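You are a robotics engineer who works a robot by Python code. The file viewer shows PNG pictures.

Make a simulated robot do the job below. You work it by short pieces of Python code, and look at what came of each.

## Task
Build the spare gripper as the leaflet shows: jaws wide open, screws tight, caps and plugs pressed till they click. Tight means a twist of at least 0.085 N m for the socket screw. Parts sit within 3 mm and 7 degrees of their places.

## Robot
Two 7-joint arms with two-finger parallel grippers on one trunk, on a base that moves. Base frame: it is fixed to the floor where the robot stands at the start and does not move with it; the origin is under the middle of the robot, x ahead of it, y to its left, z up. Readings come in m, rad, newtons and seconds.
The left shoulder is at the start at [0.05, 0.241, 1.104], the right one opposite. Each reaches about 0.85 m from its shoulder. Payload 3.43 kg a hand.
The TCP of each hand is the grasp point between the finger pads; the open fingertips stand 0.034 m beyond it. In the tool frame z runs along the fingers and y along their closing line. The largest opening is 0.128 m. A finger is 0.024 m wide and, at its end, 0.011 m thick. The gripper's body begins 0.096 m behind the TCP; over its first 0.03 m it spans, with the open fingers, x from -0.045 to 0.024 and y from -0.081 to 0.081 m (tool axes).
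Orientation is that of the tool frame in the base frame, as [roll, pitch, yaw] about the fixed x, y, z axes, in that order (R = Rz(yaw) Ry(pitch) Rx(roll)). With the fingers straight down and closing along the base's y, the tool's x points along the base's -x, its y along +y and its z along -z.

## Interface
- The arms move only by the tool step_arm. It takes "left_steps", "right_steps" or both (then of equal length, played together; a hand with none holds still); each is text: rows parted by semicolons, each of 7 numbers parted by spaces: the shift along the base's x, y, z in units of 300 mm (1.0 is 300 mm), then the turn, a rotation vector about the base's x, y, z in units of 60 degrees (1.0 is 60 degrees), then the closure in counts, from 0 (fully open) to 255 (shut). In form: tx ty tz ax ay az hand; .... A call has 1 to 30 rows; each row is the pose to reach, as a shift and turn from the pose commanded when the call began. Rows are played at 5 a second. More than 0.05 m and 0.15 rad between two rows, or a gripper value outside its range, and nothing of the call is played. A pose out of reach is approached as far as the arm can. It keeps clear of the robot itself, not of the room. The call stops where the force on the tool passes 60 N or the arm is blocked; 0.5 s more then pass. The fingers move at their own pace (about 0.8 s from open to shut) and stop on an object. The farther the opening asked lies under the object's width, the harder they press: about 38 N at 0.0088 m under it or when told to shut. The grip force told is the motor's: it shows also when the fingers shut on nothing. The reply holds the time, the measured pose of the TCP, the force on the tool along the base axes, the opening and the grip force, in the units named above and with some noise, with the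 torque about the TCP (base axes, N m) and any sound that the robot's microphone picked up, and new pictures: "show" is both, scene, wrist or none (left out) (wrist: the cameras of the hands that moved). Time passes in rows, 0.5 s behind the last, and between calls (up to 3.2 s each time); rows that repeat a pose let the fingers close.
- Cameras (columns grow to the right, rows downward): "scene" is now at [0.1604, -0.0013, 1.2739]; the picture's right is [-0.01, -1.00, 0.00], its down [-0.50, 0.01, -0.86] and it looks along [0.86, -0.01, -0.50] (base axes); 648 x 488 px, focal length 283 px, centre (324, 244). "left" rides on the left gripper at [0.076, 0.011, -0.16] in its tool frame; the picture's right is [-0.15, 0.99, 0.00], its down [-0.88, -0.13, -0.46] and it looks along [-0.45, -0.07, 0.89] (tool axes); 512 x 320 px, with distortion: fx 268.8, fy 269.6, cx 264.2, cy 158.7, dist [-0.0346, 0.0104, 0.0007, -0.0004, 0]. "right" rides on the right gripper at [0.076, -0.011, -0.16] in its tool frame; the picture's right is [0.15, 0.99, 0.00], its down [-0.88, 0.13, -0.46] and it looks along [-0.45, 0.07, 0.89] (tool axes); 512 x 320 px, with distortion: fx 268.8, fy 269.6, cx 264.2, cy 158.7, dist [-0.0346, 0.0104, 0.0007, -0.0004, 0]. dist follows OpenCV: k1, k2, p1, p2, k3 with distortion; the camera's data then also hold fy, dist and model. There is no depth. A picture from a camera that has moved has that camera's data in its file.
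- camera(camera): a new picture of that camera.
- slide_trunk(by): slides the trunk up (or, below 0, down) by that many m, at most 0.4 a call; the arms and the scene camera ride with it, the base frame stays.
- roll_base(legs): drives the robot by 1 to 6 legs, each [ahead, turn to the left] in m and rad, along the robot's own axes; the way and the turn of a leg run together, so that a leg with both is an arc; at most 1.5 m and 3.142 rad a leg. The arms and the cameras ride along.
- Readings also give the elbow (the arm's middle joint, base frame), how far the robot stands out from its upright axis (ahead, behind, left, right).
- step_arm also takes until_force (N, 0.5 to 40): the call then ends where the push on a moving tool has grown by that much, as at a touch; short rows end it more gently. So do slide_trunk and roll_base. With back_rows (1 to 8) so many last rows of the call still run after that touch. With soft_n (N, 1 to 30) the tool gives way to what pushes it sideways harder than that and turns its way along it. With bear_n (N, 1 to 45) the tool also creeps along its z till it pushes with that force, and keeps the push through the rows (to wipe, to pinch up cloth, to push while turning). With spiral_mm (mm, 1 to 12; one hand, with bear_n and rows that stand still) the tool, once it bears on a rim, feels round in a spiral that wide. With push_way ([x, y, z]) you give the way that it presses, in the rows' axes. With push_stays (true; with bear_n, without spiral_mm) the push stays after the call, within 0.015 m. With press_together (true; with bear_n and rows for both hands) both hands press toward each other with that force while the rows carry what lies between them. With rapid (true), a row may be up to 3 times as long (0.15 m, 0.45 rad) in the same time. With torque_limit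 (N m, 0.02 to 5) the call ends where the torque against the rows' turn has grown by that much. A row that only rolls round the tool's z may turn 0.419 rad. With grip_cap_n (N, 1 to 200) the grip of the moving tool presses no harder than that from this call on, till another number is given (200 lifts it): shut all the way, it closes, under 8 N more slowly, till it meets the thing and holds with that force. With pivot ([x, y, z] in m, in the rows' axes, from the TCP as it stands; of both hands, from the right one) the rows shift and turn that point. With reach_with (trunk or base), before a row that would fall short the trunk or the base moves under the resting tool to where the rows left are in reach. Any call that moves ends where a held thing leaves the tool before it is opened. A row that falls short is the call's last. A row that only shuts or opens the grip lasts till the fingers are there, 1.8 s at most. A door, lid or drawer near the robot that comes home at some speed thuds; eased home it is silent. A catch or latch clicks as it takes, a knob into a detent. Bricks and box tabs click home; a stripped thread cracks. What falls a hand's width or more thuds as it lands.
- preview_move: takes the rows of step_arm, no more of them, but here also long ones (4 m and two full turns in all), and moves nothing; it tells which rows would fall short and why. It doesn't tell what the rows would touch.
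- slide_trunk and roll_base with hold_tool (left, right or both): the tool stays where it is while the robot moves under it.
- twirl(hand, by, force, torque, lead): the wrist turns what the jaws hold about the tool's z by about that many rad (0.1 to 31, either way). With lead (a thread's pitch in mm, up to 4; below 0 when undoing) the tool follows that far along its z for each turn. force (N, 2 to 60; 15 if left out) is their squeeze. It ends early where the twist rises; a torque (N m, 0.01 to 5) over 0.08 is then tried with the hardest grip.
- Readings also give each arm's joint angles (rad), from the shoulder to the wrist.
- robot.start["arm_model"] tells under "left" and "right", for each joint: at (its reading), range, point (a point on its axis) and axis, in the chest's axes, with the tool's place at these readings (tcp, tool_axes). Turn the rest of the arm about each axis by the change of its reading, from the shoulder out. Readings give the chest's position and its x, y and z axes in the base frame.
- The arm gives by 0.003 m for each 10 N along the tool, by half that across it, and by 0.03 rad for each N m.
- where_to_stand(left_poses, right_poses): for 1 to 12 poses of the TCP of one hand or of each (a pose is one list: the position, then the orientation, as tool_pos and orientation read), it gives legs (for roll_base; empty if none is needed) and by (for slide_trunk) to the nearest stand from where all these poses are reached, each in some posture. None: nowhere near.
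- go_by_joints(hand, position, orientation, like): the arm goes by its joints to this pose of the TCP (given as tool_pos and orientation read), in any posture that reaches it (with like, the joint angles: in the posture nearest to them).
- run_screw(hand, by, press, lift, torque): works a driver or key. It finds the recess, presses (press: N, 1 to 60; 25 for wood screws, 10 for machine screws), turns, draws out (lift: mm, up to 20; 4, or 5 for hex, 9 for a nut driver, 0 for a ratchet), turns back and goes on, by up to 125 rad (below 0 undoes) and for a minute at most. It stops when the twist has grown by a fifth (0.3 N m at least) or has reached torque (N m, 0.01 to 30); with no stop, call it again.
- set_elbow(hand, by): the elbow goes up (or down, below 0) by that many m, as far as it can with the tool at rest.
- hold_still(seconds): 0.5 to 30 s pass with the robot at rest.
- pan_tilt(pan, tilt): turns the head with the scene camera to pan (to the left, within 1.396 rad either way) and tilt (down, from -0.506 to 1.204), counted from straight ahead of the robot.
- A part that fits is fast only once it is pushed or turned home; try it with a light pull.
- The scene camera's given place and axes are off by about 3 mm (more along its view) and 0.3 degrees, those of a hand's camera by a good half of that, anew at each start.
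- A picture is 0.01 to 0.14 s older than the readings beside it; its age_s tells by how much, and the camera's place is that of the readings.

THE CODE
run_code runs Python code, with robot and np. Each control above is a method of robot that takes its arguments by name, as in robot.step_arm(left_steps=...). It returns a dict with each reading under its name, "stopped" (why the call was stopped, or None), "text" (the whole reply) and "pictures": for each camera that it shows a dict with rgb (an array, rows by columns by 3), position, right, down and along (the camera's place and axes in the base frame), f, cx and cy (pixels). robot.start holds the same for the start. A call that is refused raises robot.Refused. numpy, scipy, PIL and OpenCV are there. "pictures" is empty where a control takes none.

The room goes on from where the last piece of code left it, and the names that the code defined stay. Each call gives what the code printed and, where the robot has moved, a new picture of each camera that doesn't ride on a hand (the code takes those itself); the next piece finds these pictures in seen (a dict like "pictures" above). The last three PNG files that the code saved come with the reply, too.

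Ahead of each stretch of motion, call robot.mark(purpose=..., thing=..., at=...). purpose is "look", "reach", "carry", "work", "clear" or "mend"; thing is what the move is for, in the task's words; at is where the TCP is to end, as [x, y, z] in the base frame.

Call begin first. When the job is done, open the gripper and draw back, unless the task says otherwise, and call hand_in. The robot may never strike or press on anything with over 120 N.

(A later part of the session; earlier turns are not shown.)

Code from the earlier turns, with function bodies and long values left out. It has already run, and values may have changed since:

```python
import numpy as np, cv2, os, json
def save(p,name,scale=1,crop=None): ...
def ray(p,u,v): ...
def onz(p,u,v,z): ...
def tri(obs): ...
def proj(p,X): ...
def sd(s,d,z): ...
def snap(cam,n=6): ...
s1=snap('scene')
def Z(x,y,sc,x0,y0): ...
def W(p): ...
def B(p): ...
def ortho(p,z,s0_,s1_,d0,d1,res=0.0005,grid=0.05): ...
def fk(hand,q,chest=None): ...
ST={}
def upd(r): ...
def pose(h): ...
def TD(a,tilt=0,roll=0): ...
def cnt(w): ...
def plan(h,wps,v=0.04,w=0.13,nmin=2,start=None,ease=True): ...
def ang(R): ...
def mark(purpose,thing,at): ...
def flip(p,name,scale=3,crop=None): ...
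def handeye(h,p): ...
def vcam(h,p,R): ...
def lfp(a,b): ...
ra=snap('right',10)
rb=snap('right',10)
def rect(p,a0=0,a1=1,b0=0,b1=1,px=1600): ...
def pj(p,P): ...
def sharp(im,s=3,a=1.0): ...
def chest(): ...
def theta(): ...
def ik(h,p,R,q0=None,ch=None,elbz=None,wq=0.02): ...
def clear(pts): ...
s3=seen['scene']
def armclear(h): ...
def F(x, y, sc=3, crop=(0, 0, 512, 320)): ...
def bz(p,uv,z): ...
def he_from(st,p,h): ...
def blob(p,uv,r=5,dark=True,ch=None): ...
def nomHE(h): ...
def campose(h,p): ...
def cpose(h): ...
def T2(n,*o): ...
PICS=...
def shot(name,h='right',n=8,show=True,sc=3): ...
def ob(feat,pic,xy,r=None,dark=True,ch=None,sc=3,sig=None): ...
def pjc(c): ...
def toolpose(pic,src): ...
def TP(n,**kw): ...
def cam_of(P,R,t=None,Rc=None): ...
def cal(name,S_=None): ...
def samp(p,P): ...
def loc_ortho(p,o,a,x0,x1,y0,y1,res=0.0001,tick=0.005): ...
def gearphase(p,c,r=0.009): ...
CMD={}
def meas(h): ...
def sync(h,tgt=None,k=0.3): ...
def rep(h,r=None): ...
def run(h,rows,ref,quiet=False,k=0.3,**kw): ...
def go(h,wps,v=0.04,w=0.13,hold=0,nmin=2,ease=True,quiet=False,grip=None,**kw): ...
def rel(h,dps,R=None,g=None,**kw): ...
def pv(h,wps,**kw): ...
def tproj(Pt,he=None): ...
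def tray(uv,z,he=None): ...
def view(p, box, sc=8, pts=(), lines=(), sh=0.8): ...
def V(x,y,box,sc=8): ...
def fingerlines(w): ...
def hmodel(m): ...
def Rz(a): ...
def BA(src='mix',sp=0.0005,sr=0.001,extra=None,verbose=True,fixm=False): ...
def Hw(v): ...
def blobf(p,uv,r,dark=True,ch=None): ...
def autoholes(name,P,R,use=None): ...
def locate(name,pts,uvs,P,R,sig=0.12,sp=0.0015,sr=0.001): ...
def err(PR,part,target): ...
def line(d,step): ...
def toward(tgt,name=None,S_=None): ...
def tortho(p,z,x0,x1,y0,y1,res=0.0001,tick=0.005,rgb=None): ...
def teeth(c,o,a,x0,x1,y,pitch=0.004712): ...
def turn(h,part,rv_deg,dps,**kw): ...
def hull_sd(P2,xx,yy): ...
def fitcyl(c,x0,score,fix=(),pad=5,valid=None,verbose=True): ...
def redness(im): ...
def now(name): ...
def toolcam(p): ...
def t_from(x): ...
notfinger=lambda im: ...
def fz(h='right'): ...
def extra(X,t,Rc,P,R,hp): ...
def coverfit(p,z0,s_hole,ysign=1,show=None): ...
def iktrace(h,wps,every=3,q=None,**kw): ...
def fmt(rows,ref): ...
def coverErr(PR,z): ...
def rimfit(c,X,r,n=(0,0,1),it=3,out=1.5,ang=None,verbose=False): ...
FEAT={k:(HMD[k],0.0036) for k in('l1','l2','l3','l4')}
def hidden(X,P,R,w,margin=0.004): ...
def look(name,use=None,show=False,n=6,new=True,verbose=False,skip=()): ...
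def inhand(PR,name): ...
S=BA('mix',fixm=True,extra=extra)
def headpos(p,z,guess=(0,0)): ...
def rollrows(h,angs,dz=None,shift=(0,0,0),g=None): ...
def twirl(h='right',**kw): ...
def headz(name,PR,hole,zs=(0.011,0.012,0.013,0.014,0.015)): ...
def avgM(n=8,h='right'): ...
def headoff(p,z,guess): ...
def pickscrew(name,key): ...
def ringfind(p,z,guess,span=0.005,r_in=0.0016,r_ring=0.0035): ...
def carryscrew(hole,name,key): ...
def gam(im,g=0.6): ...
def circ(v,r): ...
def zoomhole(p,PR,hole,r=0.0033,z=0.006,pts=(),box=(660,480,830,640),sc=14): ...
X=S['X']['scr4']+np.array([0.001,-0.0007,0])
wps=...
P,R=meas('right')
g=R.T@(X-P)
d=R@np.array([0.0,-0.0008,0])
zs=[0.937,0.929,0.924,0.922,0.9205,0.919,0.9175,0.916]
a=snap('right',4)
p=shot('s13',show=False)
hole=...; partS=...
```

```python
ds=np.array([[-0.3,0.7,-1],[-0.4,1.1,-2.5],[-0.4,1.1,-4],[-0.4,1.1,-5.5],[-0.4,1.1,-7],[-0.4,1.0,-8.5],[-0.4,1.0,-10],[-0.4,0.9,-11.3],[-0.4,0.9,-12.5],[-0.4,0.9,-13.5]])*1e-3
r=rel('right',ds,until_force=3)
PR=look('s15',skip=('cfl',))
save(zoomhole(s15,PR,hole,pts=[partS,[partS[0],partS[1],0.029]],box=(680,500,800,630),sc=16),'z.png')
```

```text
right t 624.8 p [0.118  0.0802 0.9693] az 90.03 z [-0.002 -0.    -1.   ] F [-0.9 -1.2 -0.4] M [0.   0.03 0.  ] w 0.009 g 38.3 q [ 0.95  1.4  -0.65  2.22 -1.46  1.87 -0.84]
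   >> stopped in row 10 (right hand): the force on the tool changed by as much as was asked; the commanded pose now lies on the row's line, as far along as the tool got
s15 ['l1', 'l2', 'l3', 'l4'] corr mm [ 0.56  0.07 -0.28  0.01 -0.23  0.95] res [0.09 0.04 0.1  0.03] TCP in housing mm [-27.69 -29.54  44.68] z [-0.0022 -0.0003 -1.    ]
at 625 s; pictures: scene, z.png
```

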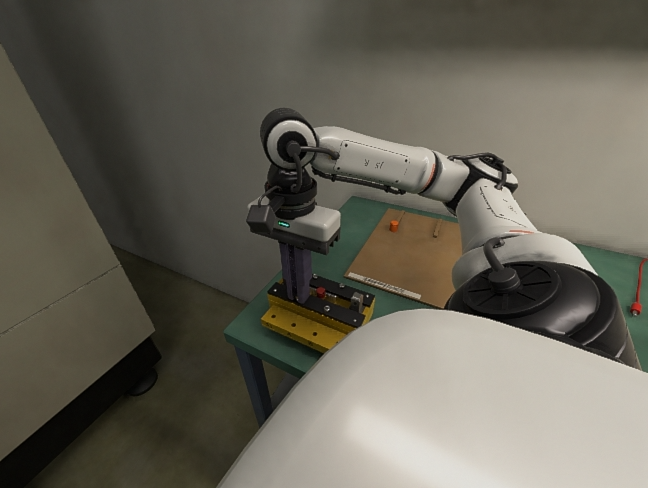

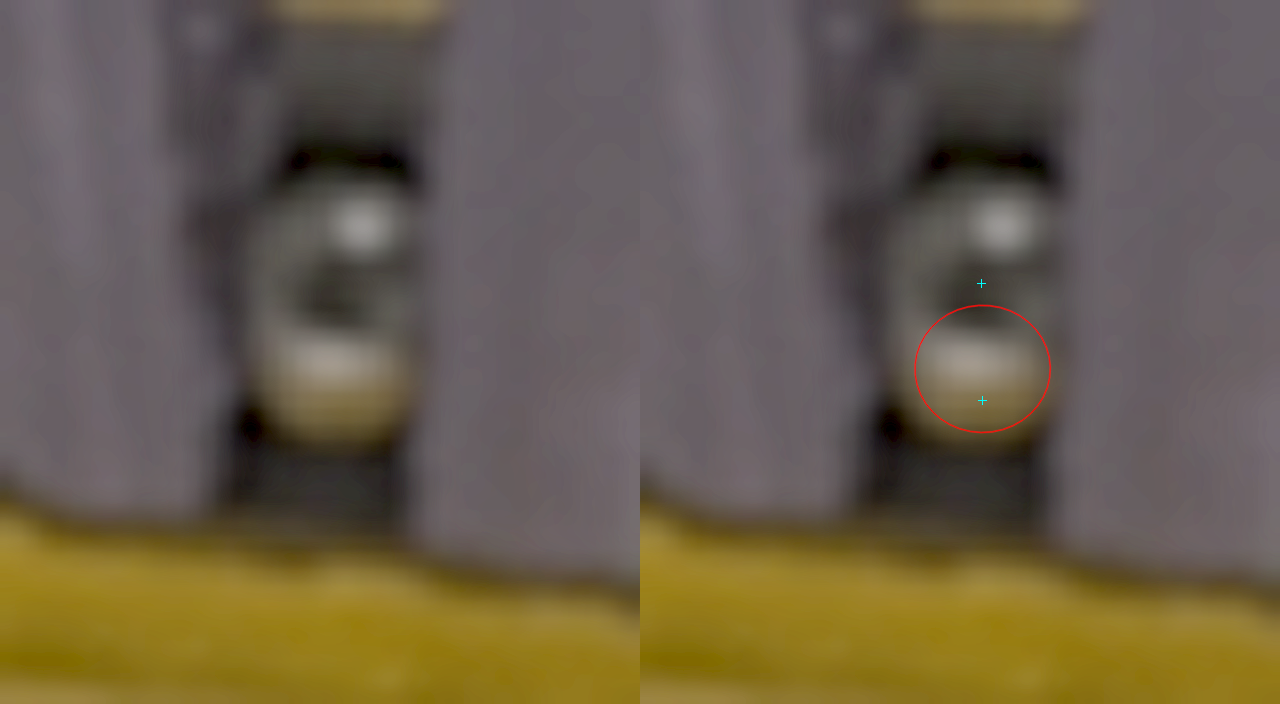

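```python
mark('work','socket screw 4: start, run down and tighten',Hw([-0.028,-0.031,0.0415]))
p0,R0=CMD['right'];off=R0@np.array([0.0012,0.0001,0.032]);piv=[float(x) for x in (W(p0+off)-W(p0))]
rows,ref=rollrows('right',np.arange(1,9)*0.39)
r=run('right',rows,ref,bear_n=3,torque_limit=0.15,pivot=piv)
PR=look('s16',skip=('cfl',))
save(zoomhole(s16,PR,hole,pts=[partS,[partS[0],partS[1],0.029]],box=(680,500,800,630),sc=16),'z.png')
```

```text
right t 627.1 p [0.1181 0.0768 0.9685] az -88.77 z [-0.005 -0.006 -1.   ] F [-2.5 -3.5  1.9] M [-0.05 -0.03  0.  ] w 0.009 g 38.7 q [ 0.95  1.41 -0.65  2.22 -1.46  1.86  2.28]
too few holes ['l4']
at 627 s; pictures: scene, z.png
```

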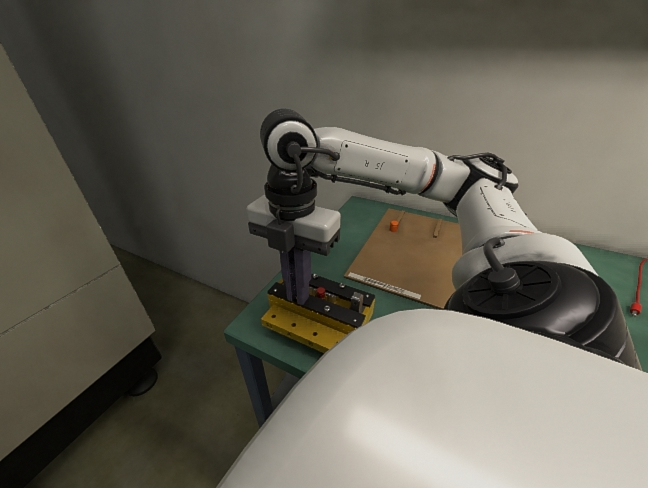

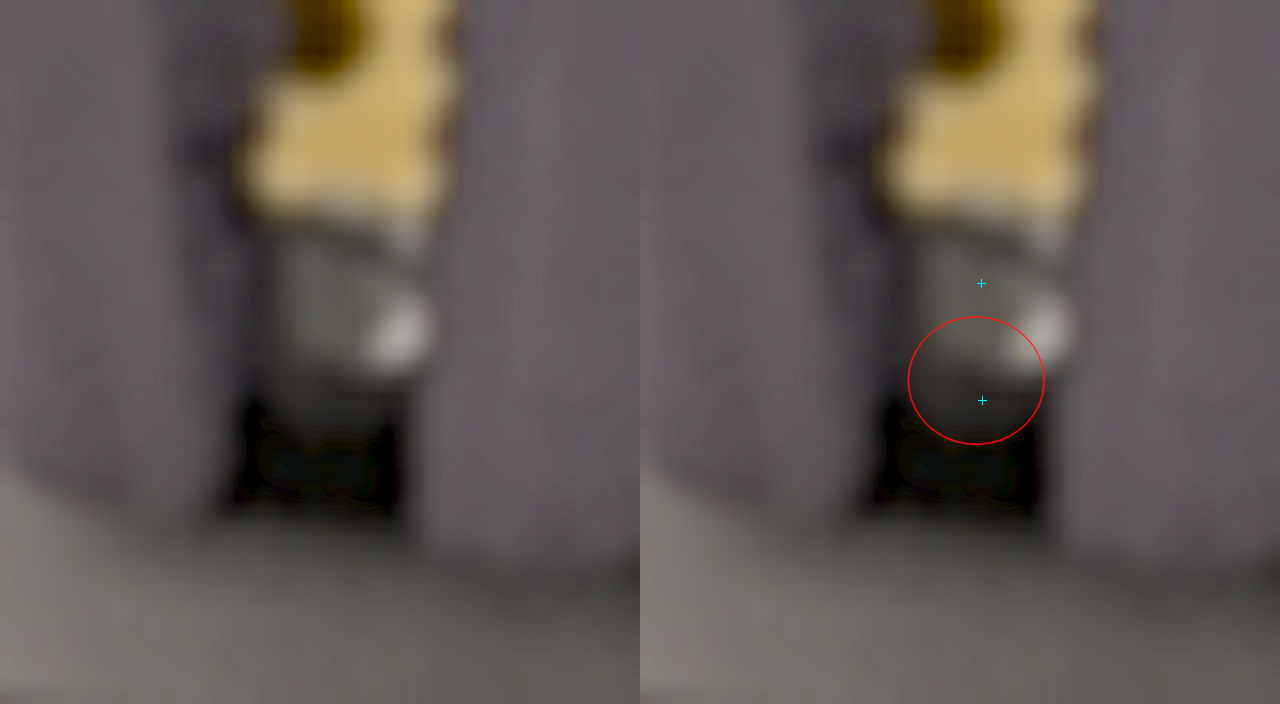

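```python
e=np.array([-0.0003,0.0008,0.0008])
r=rel('right',[e*0.5,e,e],g=cnt(0.0165))
p=shot('s17',show=False);h=ringfind(p,0.029,(0,0),span=0.003);print(h)
save(gam(view(p,(660,480,830,640),sc=12,pts=[tproj([0,0,0.029])])),'z.png')
```

```text
right t 628.7 p [0.1188 0.0807 0.9675] az -88.93 z [-0.005 -0.007 -1.   ] F [0.2 0.7 0.4] M [-0.02  0.04 -0.01] w 0.017 g 0.2 q [ 0.94  1.41 -0.65  2.22 -1.46  1.86  2.28]
s17 cam-derived [0.1193 0.0811 0.9667] az -88.94 [-0.0051 -0.005  -1.    ]
(array([-0.0026, -0.0003,  0.029 ]), 0.1962120682001114)
at 629 s; pictures: scene, z.png
```

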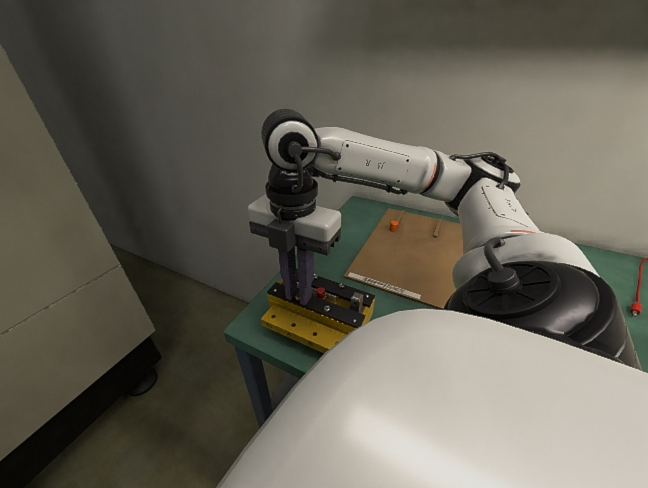

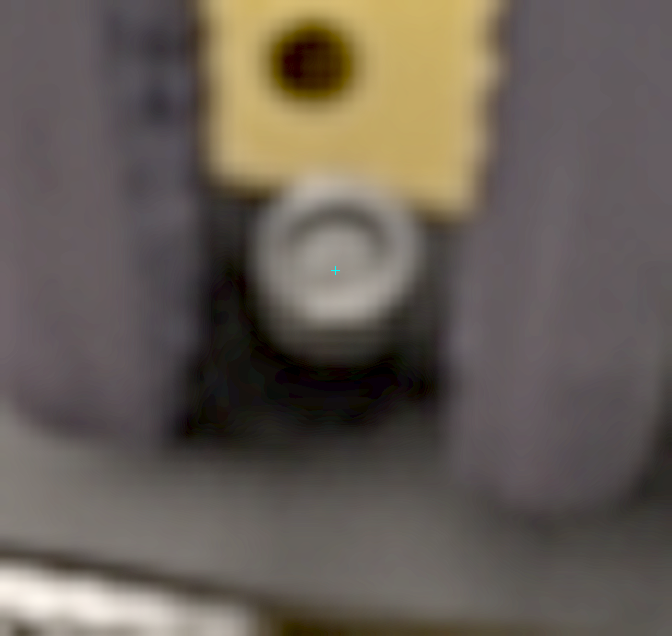

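```python
e=np.array([-0.0002,-0.0007,0.0008])
r=rel('right',[e*0.6,e])
p=shot('s18',show=False);h=ringfind(p,0.029,(0,0),span=0.003);print(h)
r=twirl('right',by=31,lead=0.35,force=15,torque=0.15)
p2=shot('s19',show=False)
save(np.hstack([gam(view(q,(660,480,830,640),sc=12,pts=[tproj([0,0,0.029])])) for q in (p,p2)]),'z.png')
```

```text
right t 629.2 p [0.1192 0.0799 0.9691] az -88.94 z [-0.006 -0.007 -1.   ] F [-0.  -0.4 -0.2] M [-0.   -0.03  0.  ] w 0.017 g 0.0 q [ 0.95  1.41 -0.65  2.22 -1.46  1.86  2.28]
s18 cam-derived [0.1192 0.0801 0.9689] az -88.97 [-0.0059 -0.0062 -1.    ]
(array([-0.0012,  0.    ,  0.029 ]), 0.3158712387084961)
right t 693.1 p [0.1189 0.0794 0.9653] az -108.69 z [-0.021 -0.006 -1.   ] F [ 0.6 -0.8 -0.8] M [-0.03  0.03  0.  ] w 0.016 g 0.1 q [ 0.78  1.39 -0.47  2.24 -1.49  1.88  2.63]
   >> left_mean force: [0.06, -0.18, 0.03]
   >> right_mean force: [0.03, 0.21, -0.08]
   >> fingers rolled: 19.199
   >> strokes: 7
   moved mm [-0.32 -0.52 -3.82]
s19 cam-derived [0.1188 0.0792 0.9657] az -108.74 [-0.0222 -0.0054 -0.9997]
at 693 s; pictures: scene, z.png
```

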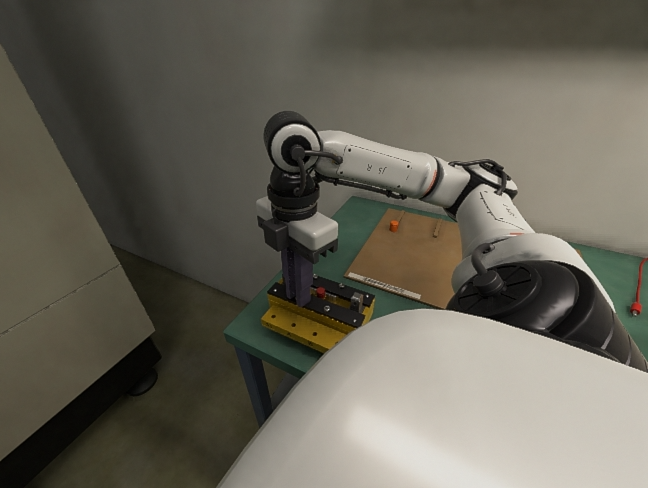

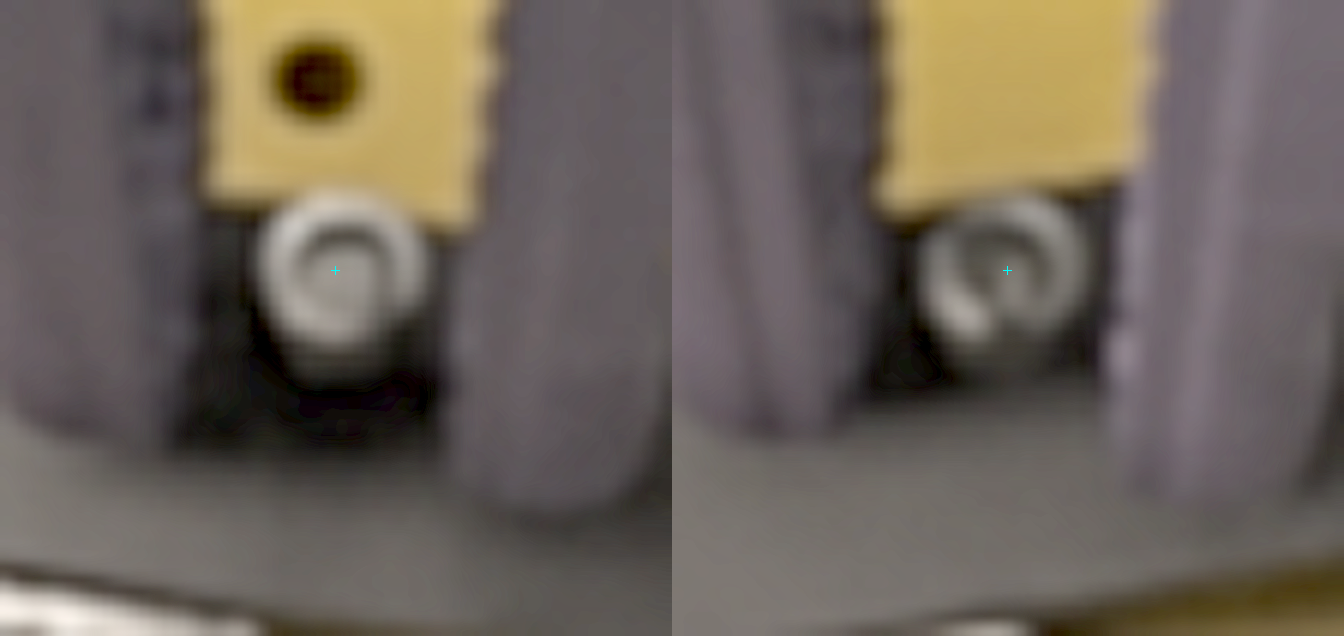

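```python
r=twirl('right',by=19,lead=0.05,force=15,torque=0.15)
p2=shot('s20',show=True)
save(np.hstack([gam(view(q,(660,480,830,640),sc=12,pts=[tproj([0,0,0.029])])) for q in (s19,p2)]),'z.png')
```

```text
right t 751.0 p [0.1197 0.0789 0.9652] az 18.74 z [-0.01  -0.002 -1.   ] F [ 0.7 -0.9 -0.1] M [-0.02  0.02 -0.01] w 0.0168 g 0.1 q [ 0.74  1.35 -0.42  2.23 -1.5   1.92  0.41]
   >> left_mean force: [-0.18, -0.23, 0.08]
   >> right_mean force: [0.14, 0.18, -0.25]
   >> fingers rolled: 10.123
   >> strokes: 7
   >> stopped: the twist at the wrist rose to the torque asked for
   moved mm [ 0.83 -0.54 -0.11]
s20 cam-derived [0.1193 0.0789 0.9655] az 18.69 [-0.0106 -0.0012 -0.9999]
at 751 s; pictures: scene, s20.png, z.png
```

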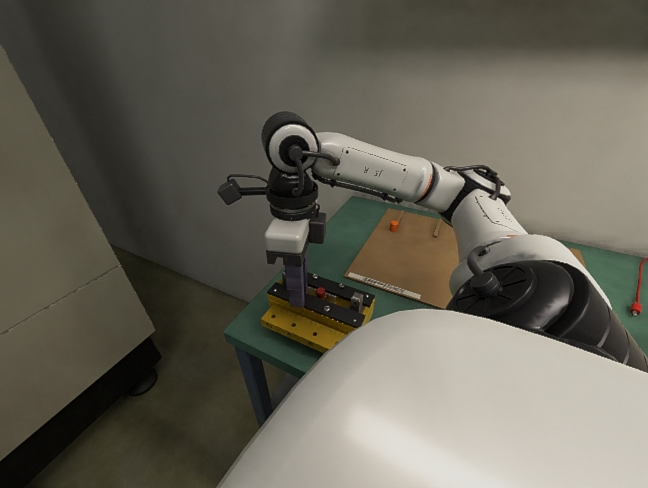

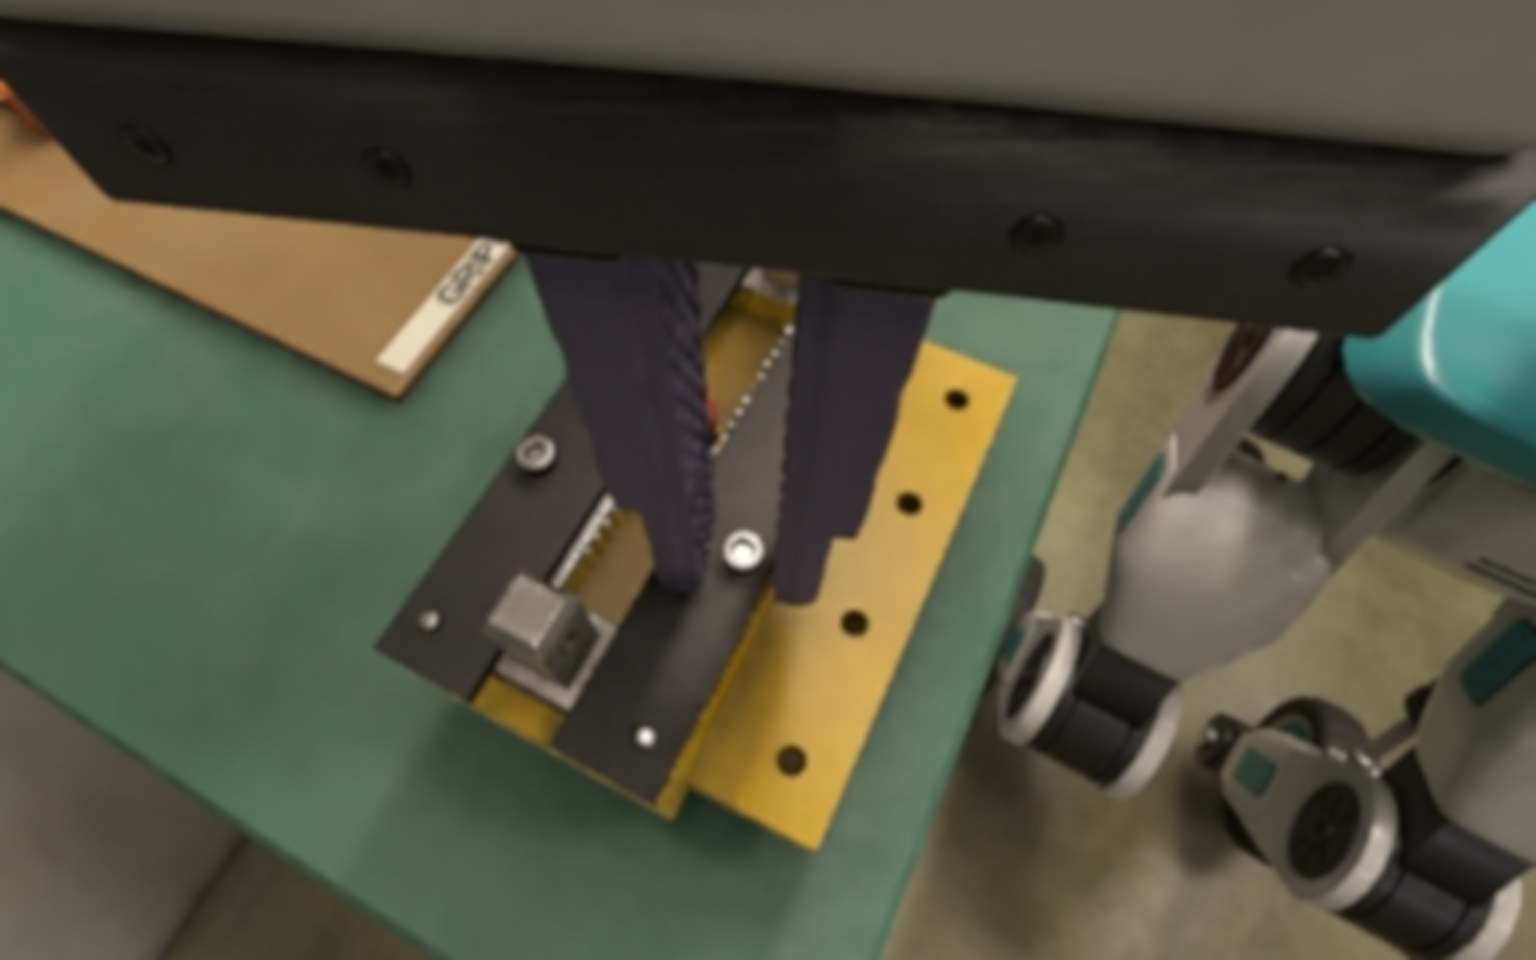

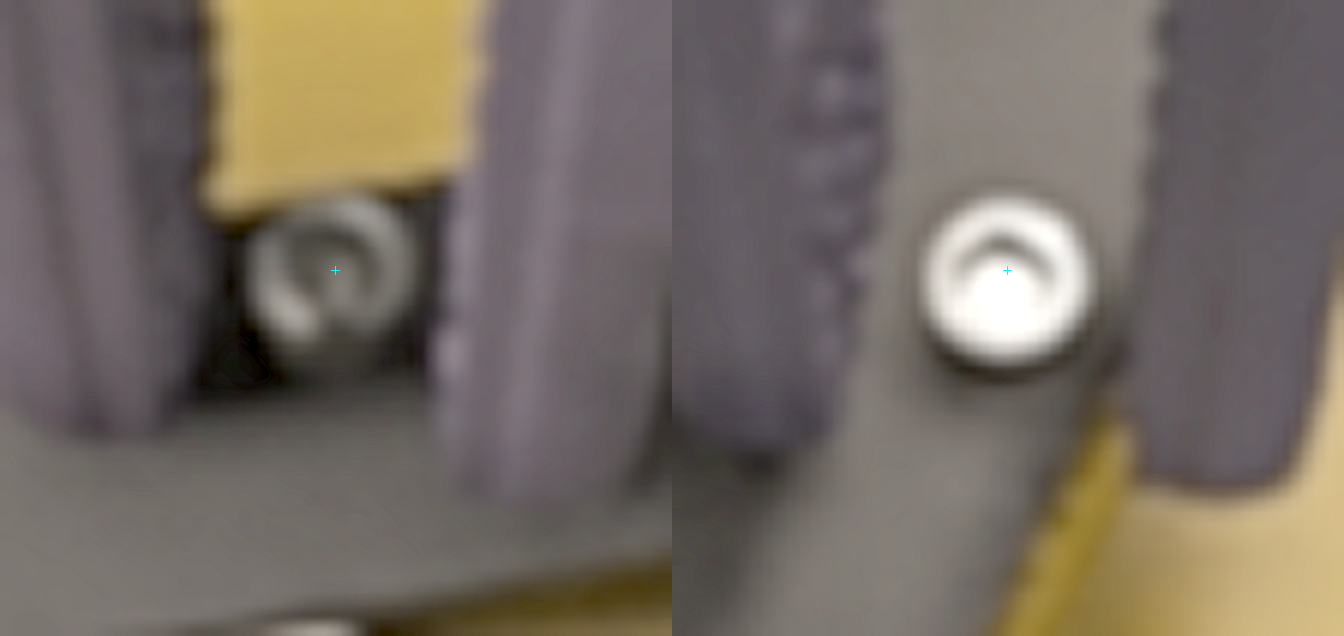

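```python
FEAT.pop('cfl',None)
import os,glob
print(os.getcwd(),sorted(glob.glob('*.png'),key=os.path.getmtime))
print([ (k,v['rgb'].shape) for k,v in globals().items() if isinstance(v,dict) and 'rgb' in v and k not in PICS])
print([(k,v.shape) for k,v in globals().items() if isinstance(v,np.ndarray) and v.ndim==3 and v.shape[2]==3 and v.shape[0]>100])
```

```text
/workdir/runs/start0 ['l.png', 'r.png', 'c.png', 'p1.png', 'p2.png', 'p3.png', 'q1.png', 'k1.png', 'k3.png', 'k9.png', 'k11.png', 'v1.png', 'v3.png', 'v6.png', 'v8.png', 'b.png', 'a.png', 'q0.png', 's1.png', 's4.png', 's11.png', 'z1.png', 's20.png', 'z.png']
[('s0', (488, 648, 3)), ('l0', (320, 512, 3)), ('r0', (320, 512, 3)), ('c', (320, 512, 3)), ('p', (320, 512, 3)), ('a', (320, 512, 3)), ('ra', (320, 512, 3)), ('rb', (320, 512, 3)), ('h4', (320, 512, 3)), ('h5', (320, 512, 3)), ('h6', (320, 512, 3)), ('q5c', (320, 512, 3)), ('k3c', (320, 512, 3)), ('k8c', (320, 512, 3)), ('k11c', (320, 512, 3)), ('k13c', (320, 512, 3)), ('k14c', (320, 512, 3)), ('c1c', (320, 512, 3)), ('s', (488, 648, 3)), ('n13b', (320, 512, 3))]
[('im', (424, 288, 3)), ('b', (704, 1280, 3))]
at 751 s; pictures: none, as the robot has not moved
```

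```python
names=['l0','r0','ra','rb','r1','b1','b2','h1','h2','h3','h4','h5','h6','h7','h8','h9']
ims=[]
for k in names:
    p=PICS[k][0] if k in PICS else globals()[k]
    im=np.ascontiguousarray(p['rgb'][::-1,::-1]).copy();cv2.putText(im,k,(3,20),0,0.8,(255,255,0),2);ims.append(im)
save(np.vstack([np.hstack(ims[i:i+4]) for i in range(0,16,4)]),'z.png')
```

```text
at 751 s; pictures: none, as the robot has not moved
```

View /workdir/runs/start0/z.png

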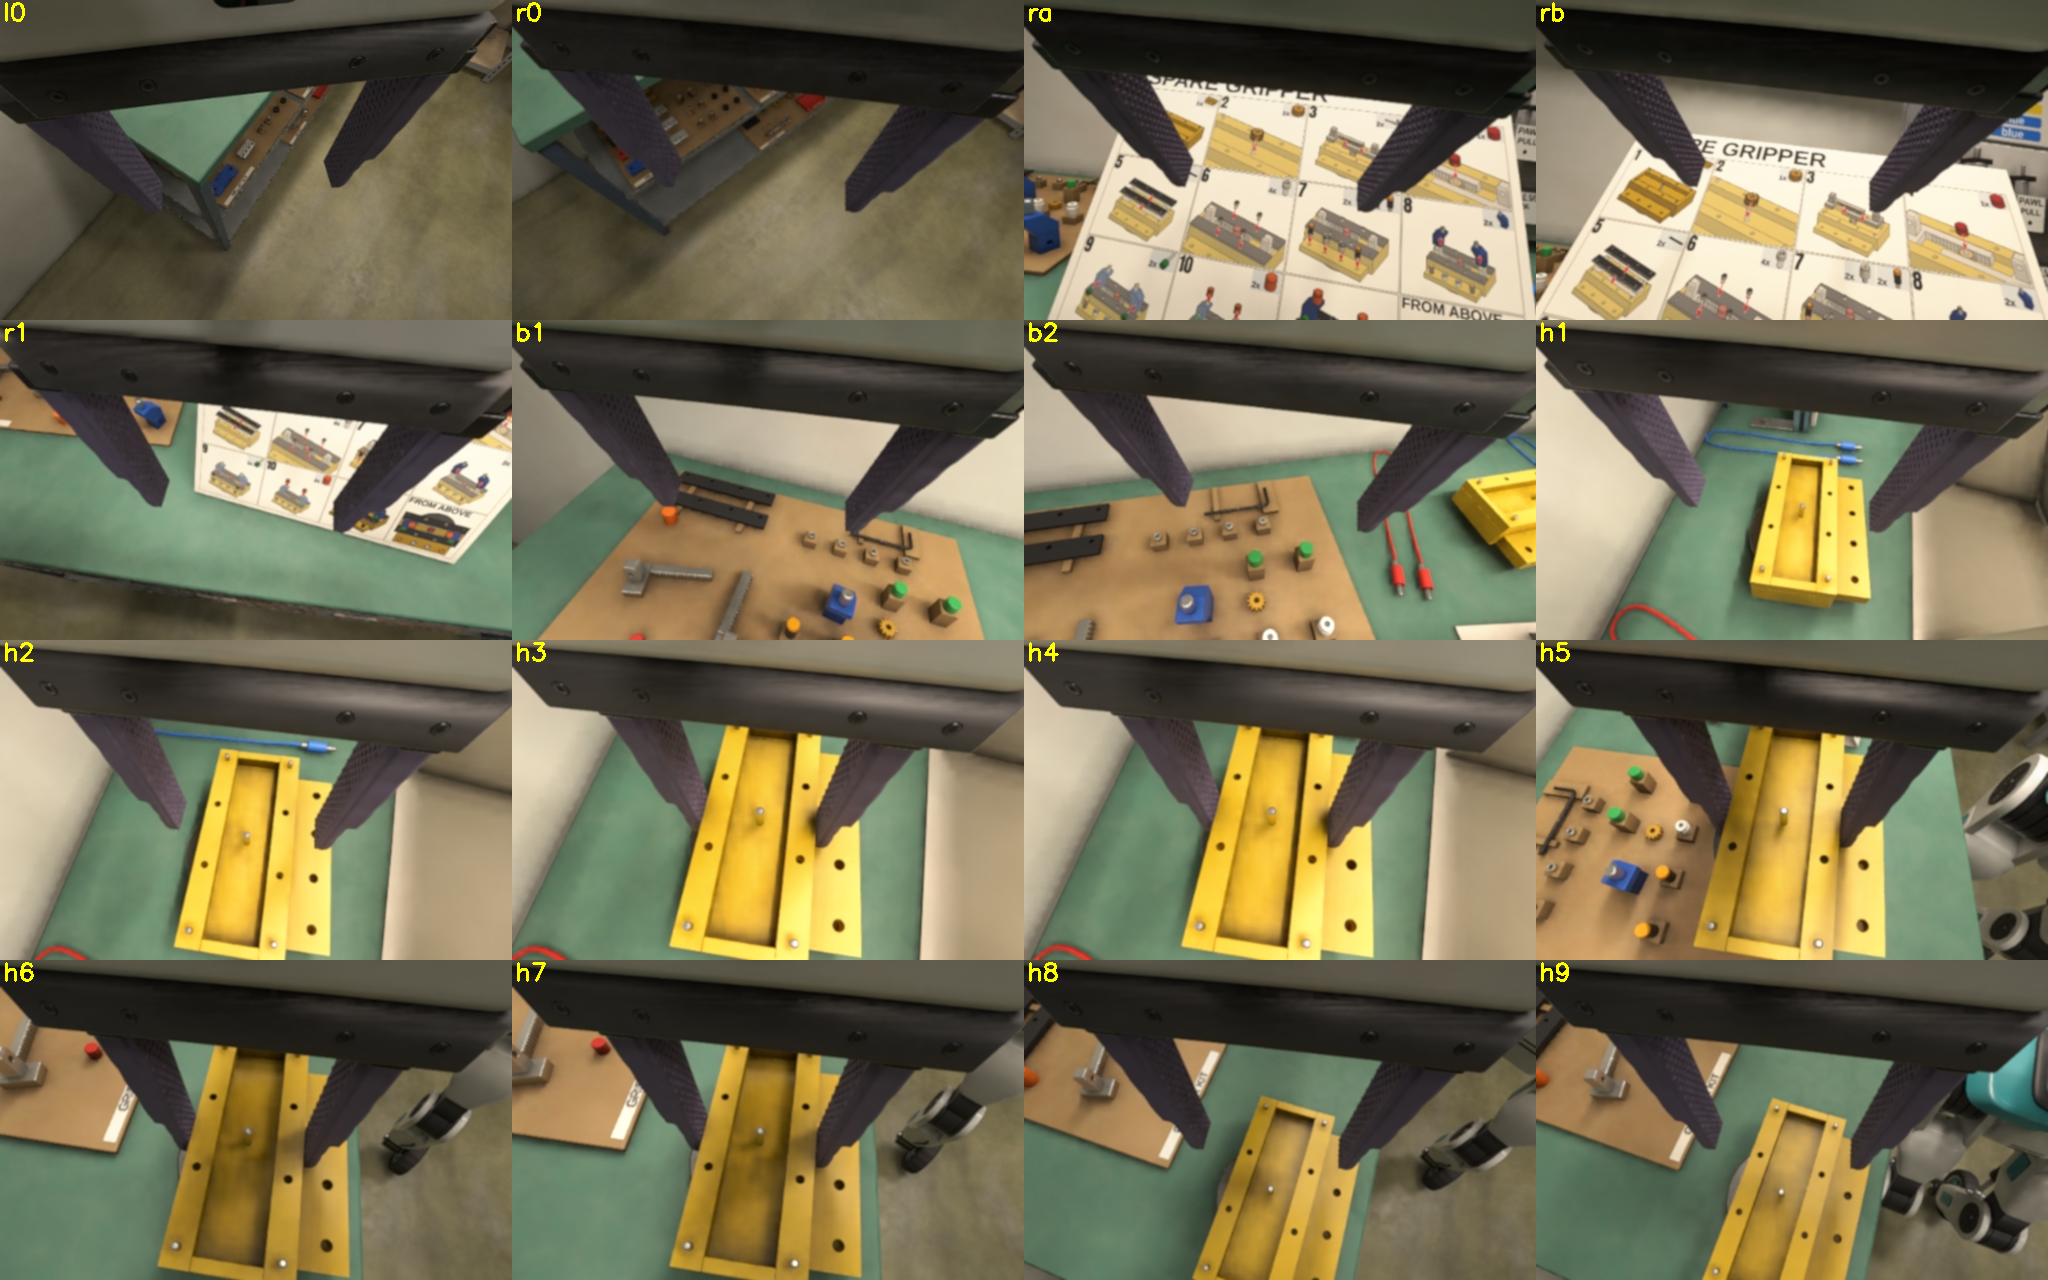

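```python
a=view(ra,(800,520,1536,960),sc=7);save(a,'z.png')
b=view(rb,(700,720,1400,960),sc=7);save(b,'z1.png')
c=view(ra,(60,680,1000,960),sc=5);d=view(PICS['r1'][0],(570,330,1500,750),sc=5);n=min(c.shape[1],d.shape[1]);save(np.vstack([c[:,:n],d[:,:n]]),'z2.png')
```

```text
at 751 s; pictures: z.png, z1.png, z2.png
```

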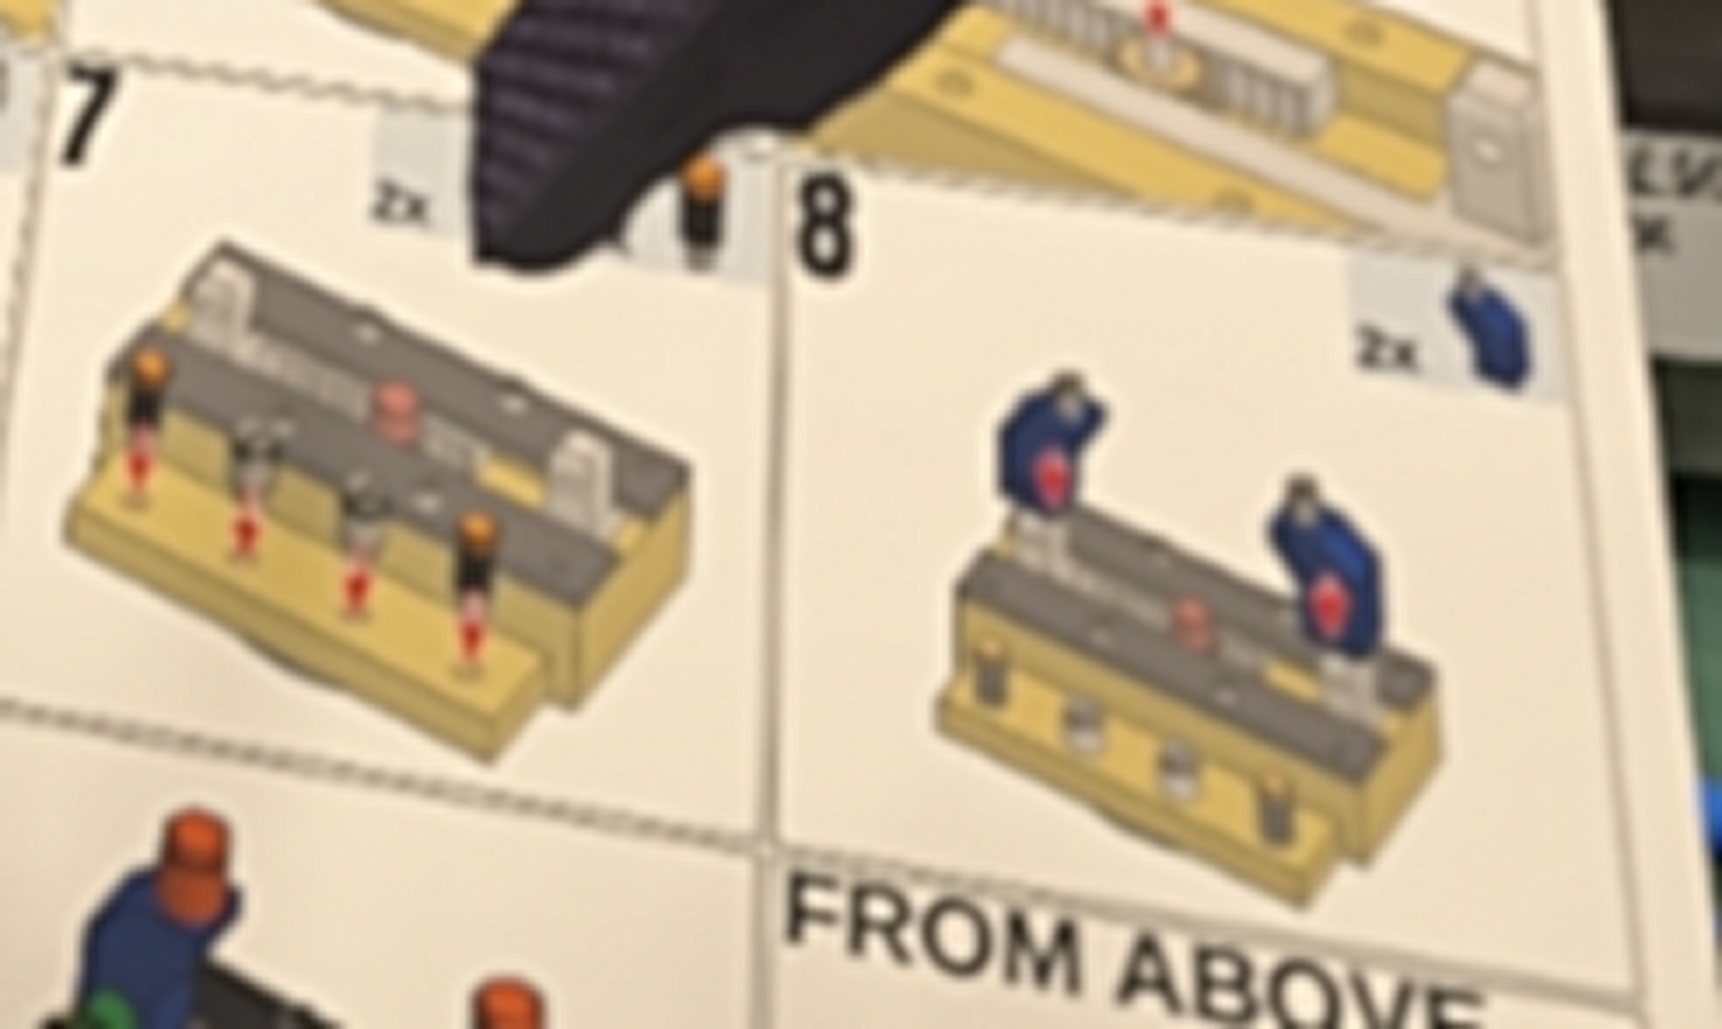

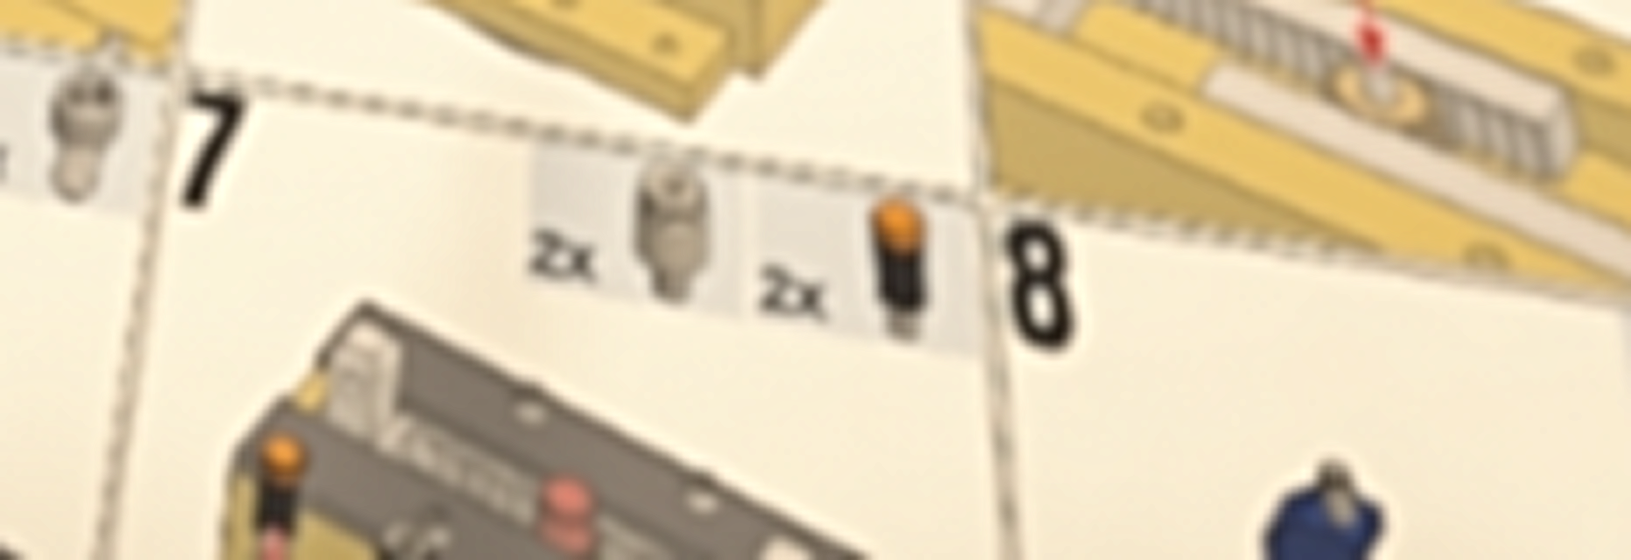

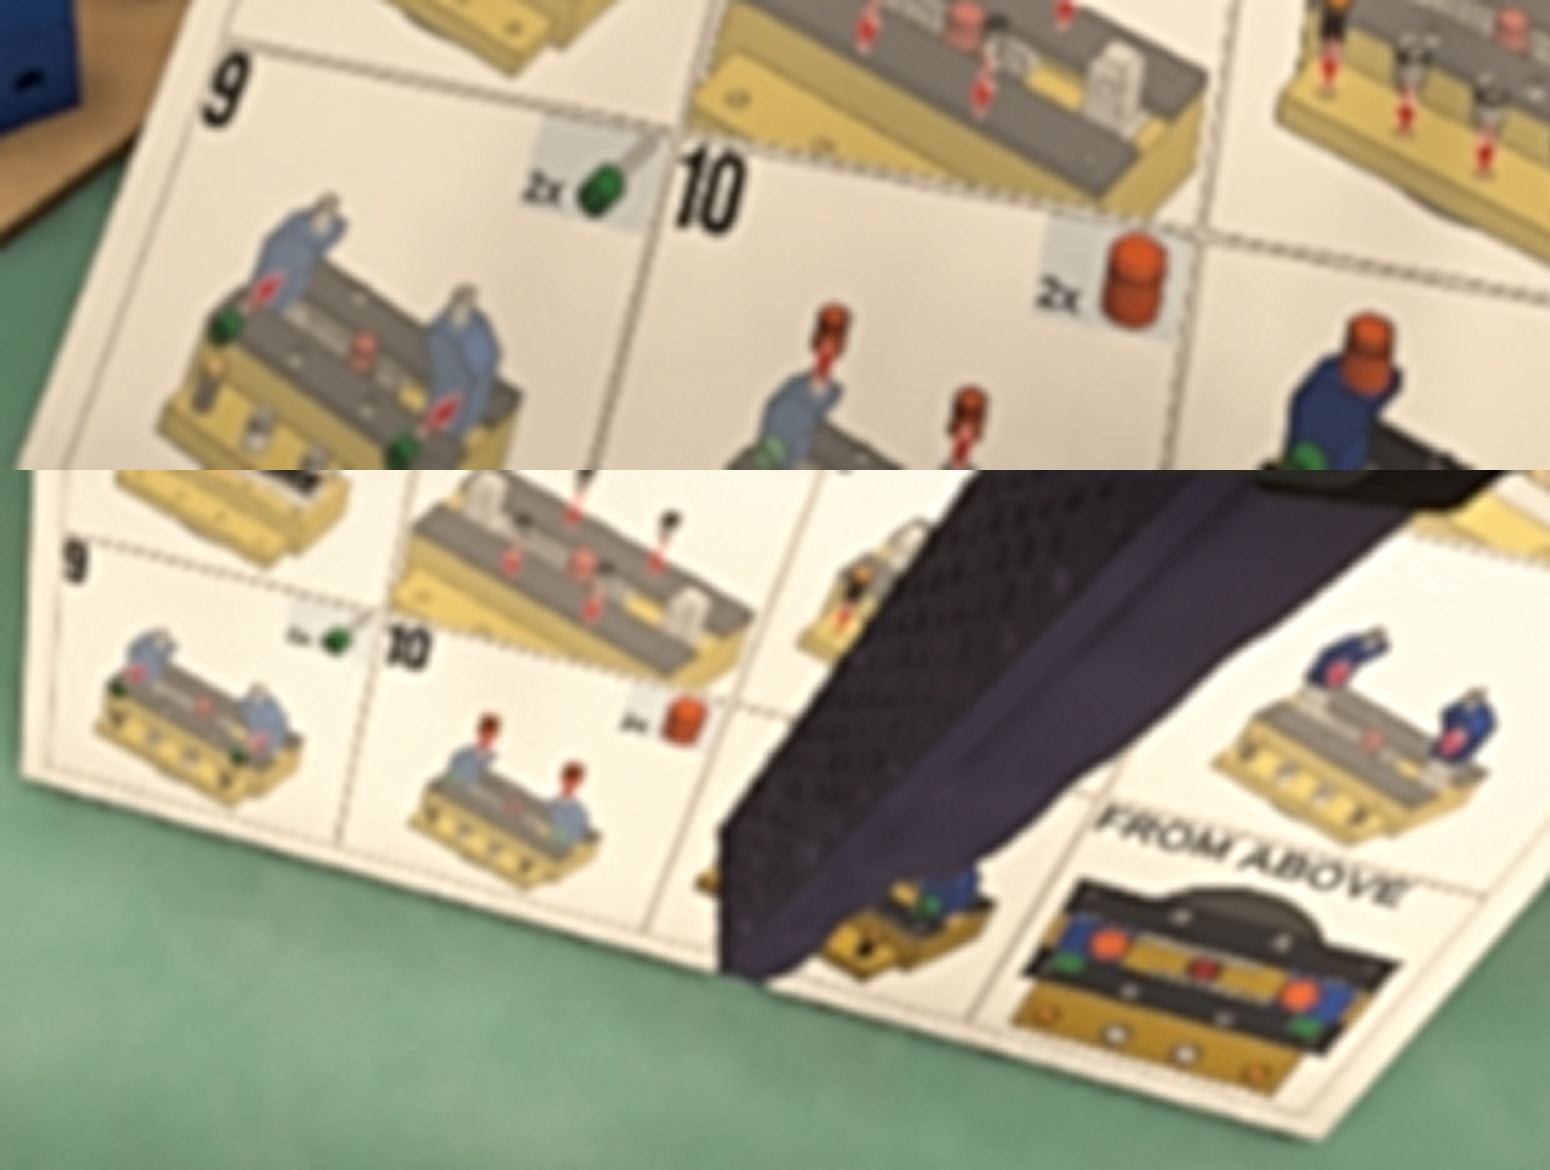

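```python
a=view(s11,(1130,440,1400,820),sc=9);b=view(s1,(1130,320,1400,700),sc=9);n=min(a.shape[0],b.shape[0]);save(np.hstack([a[:n],b[:n]]),'z.png')
print(S['X'].keys())
```

```text
dict_keys(['pinion', 'w1', 'w2', 'cf4', 'cf3', 'cn4', 'cn3', 'cn2', 'cf1', 'scr1', 'scr2', 'scr3', 'scr4', 'g1', 'g2', 'o1', 'o2', 'fpin1', 'bfl', 'keytip', 'red', 'orc', 'lab', 'oc2', 'cf2', 'A_bl', 'A_br', 'A_fl', 'A_fr', 'A_l1', 'A_l2', 'A_l4', 'H_bl', 'H_br', 'H_fl', 'H_fr', 'H_l2', 'H_l3', 'H_l1', 'H_l4'])
at 751 s; pictures: z.png
```

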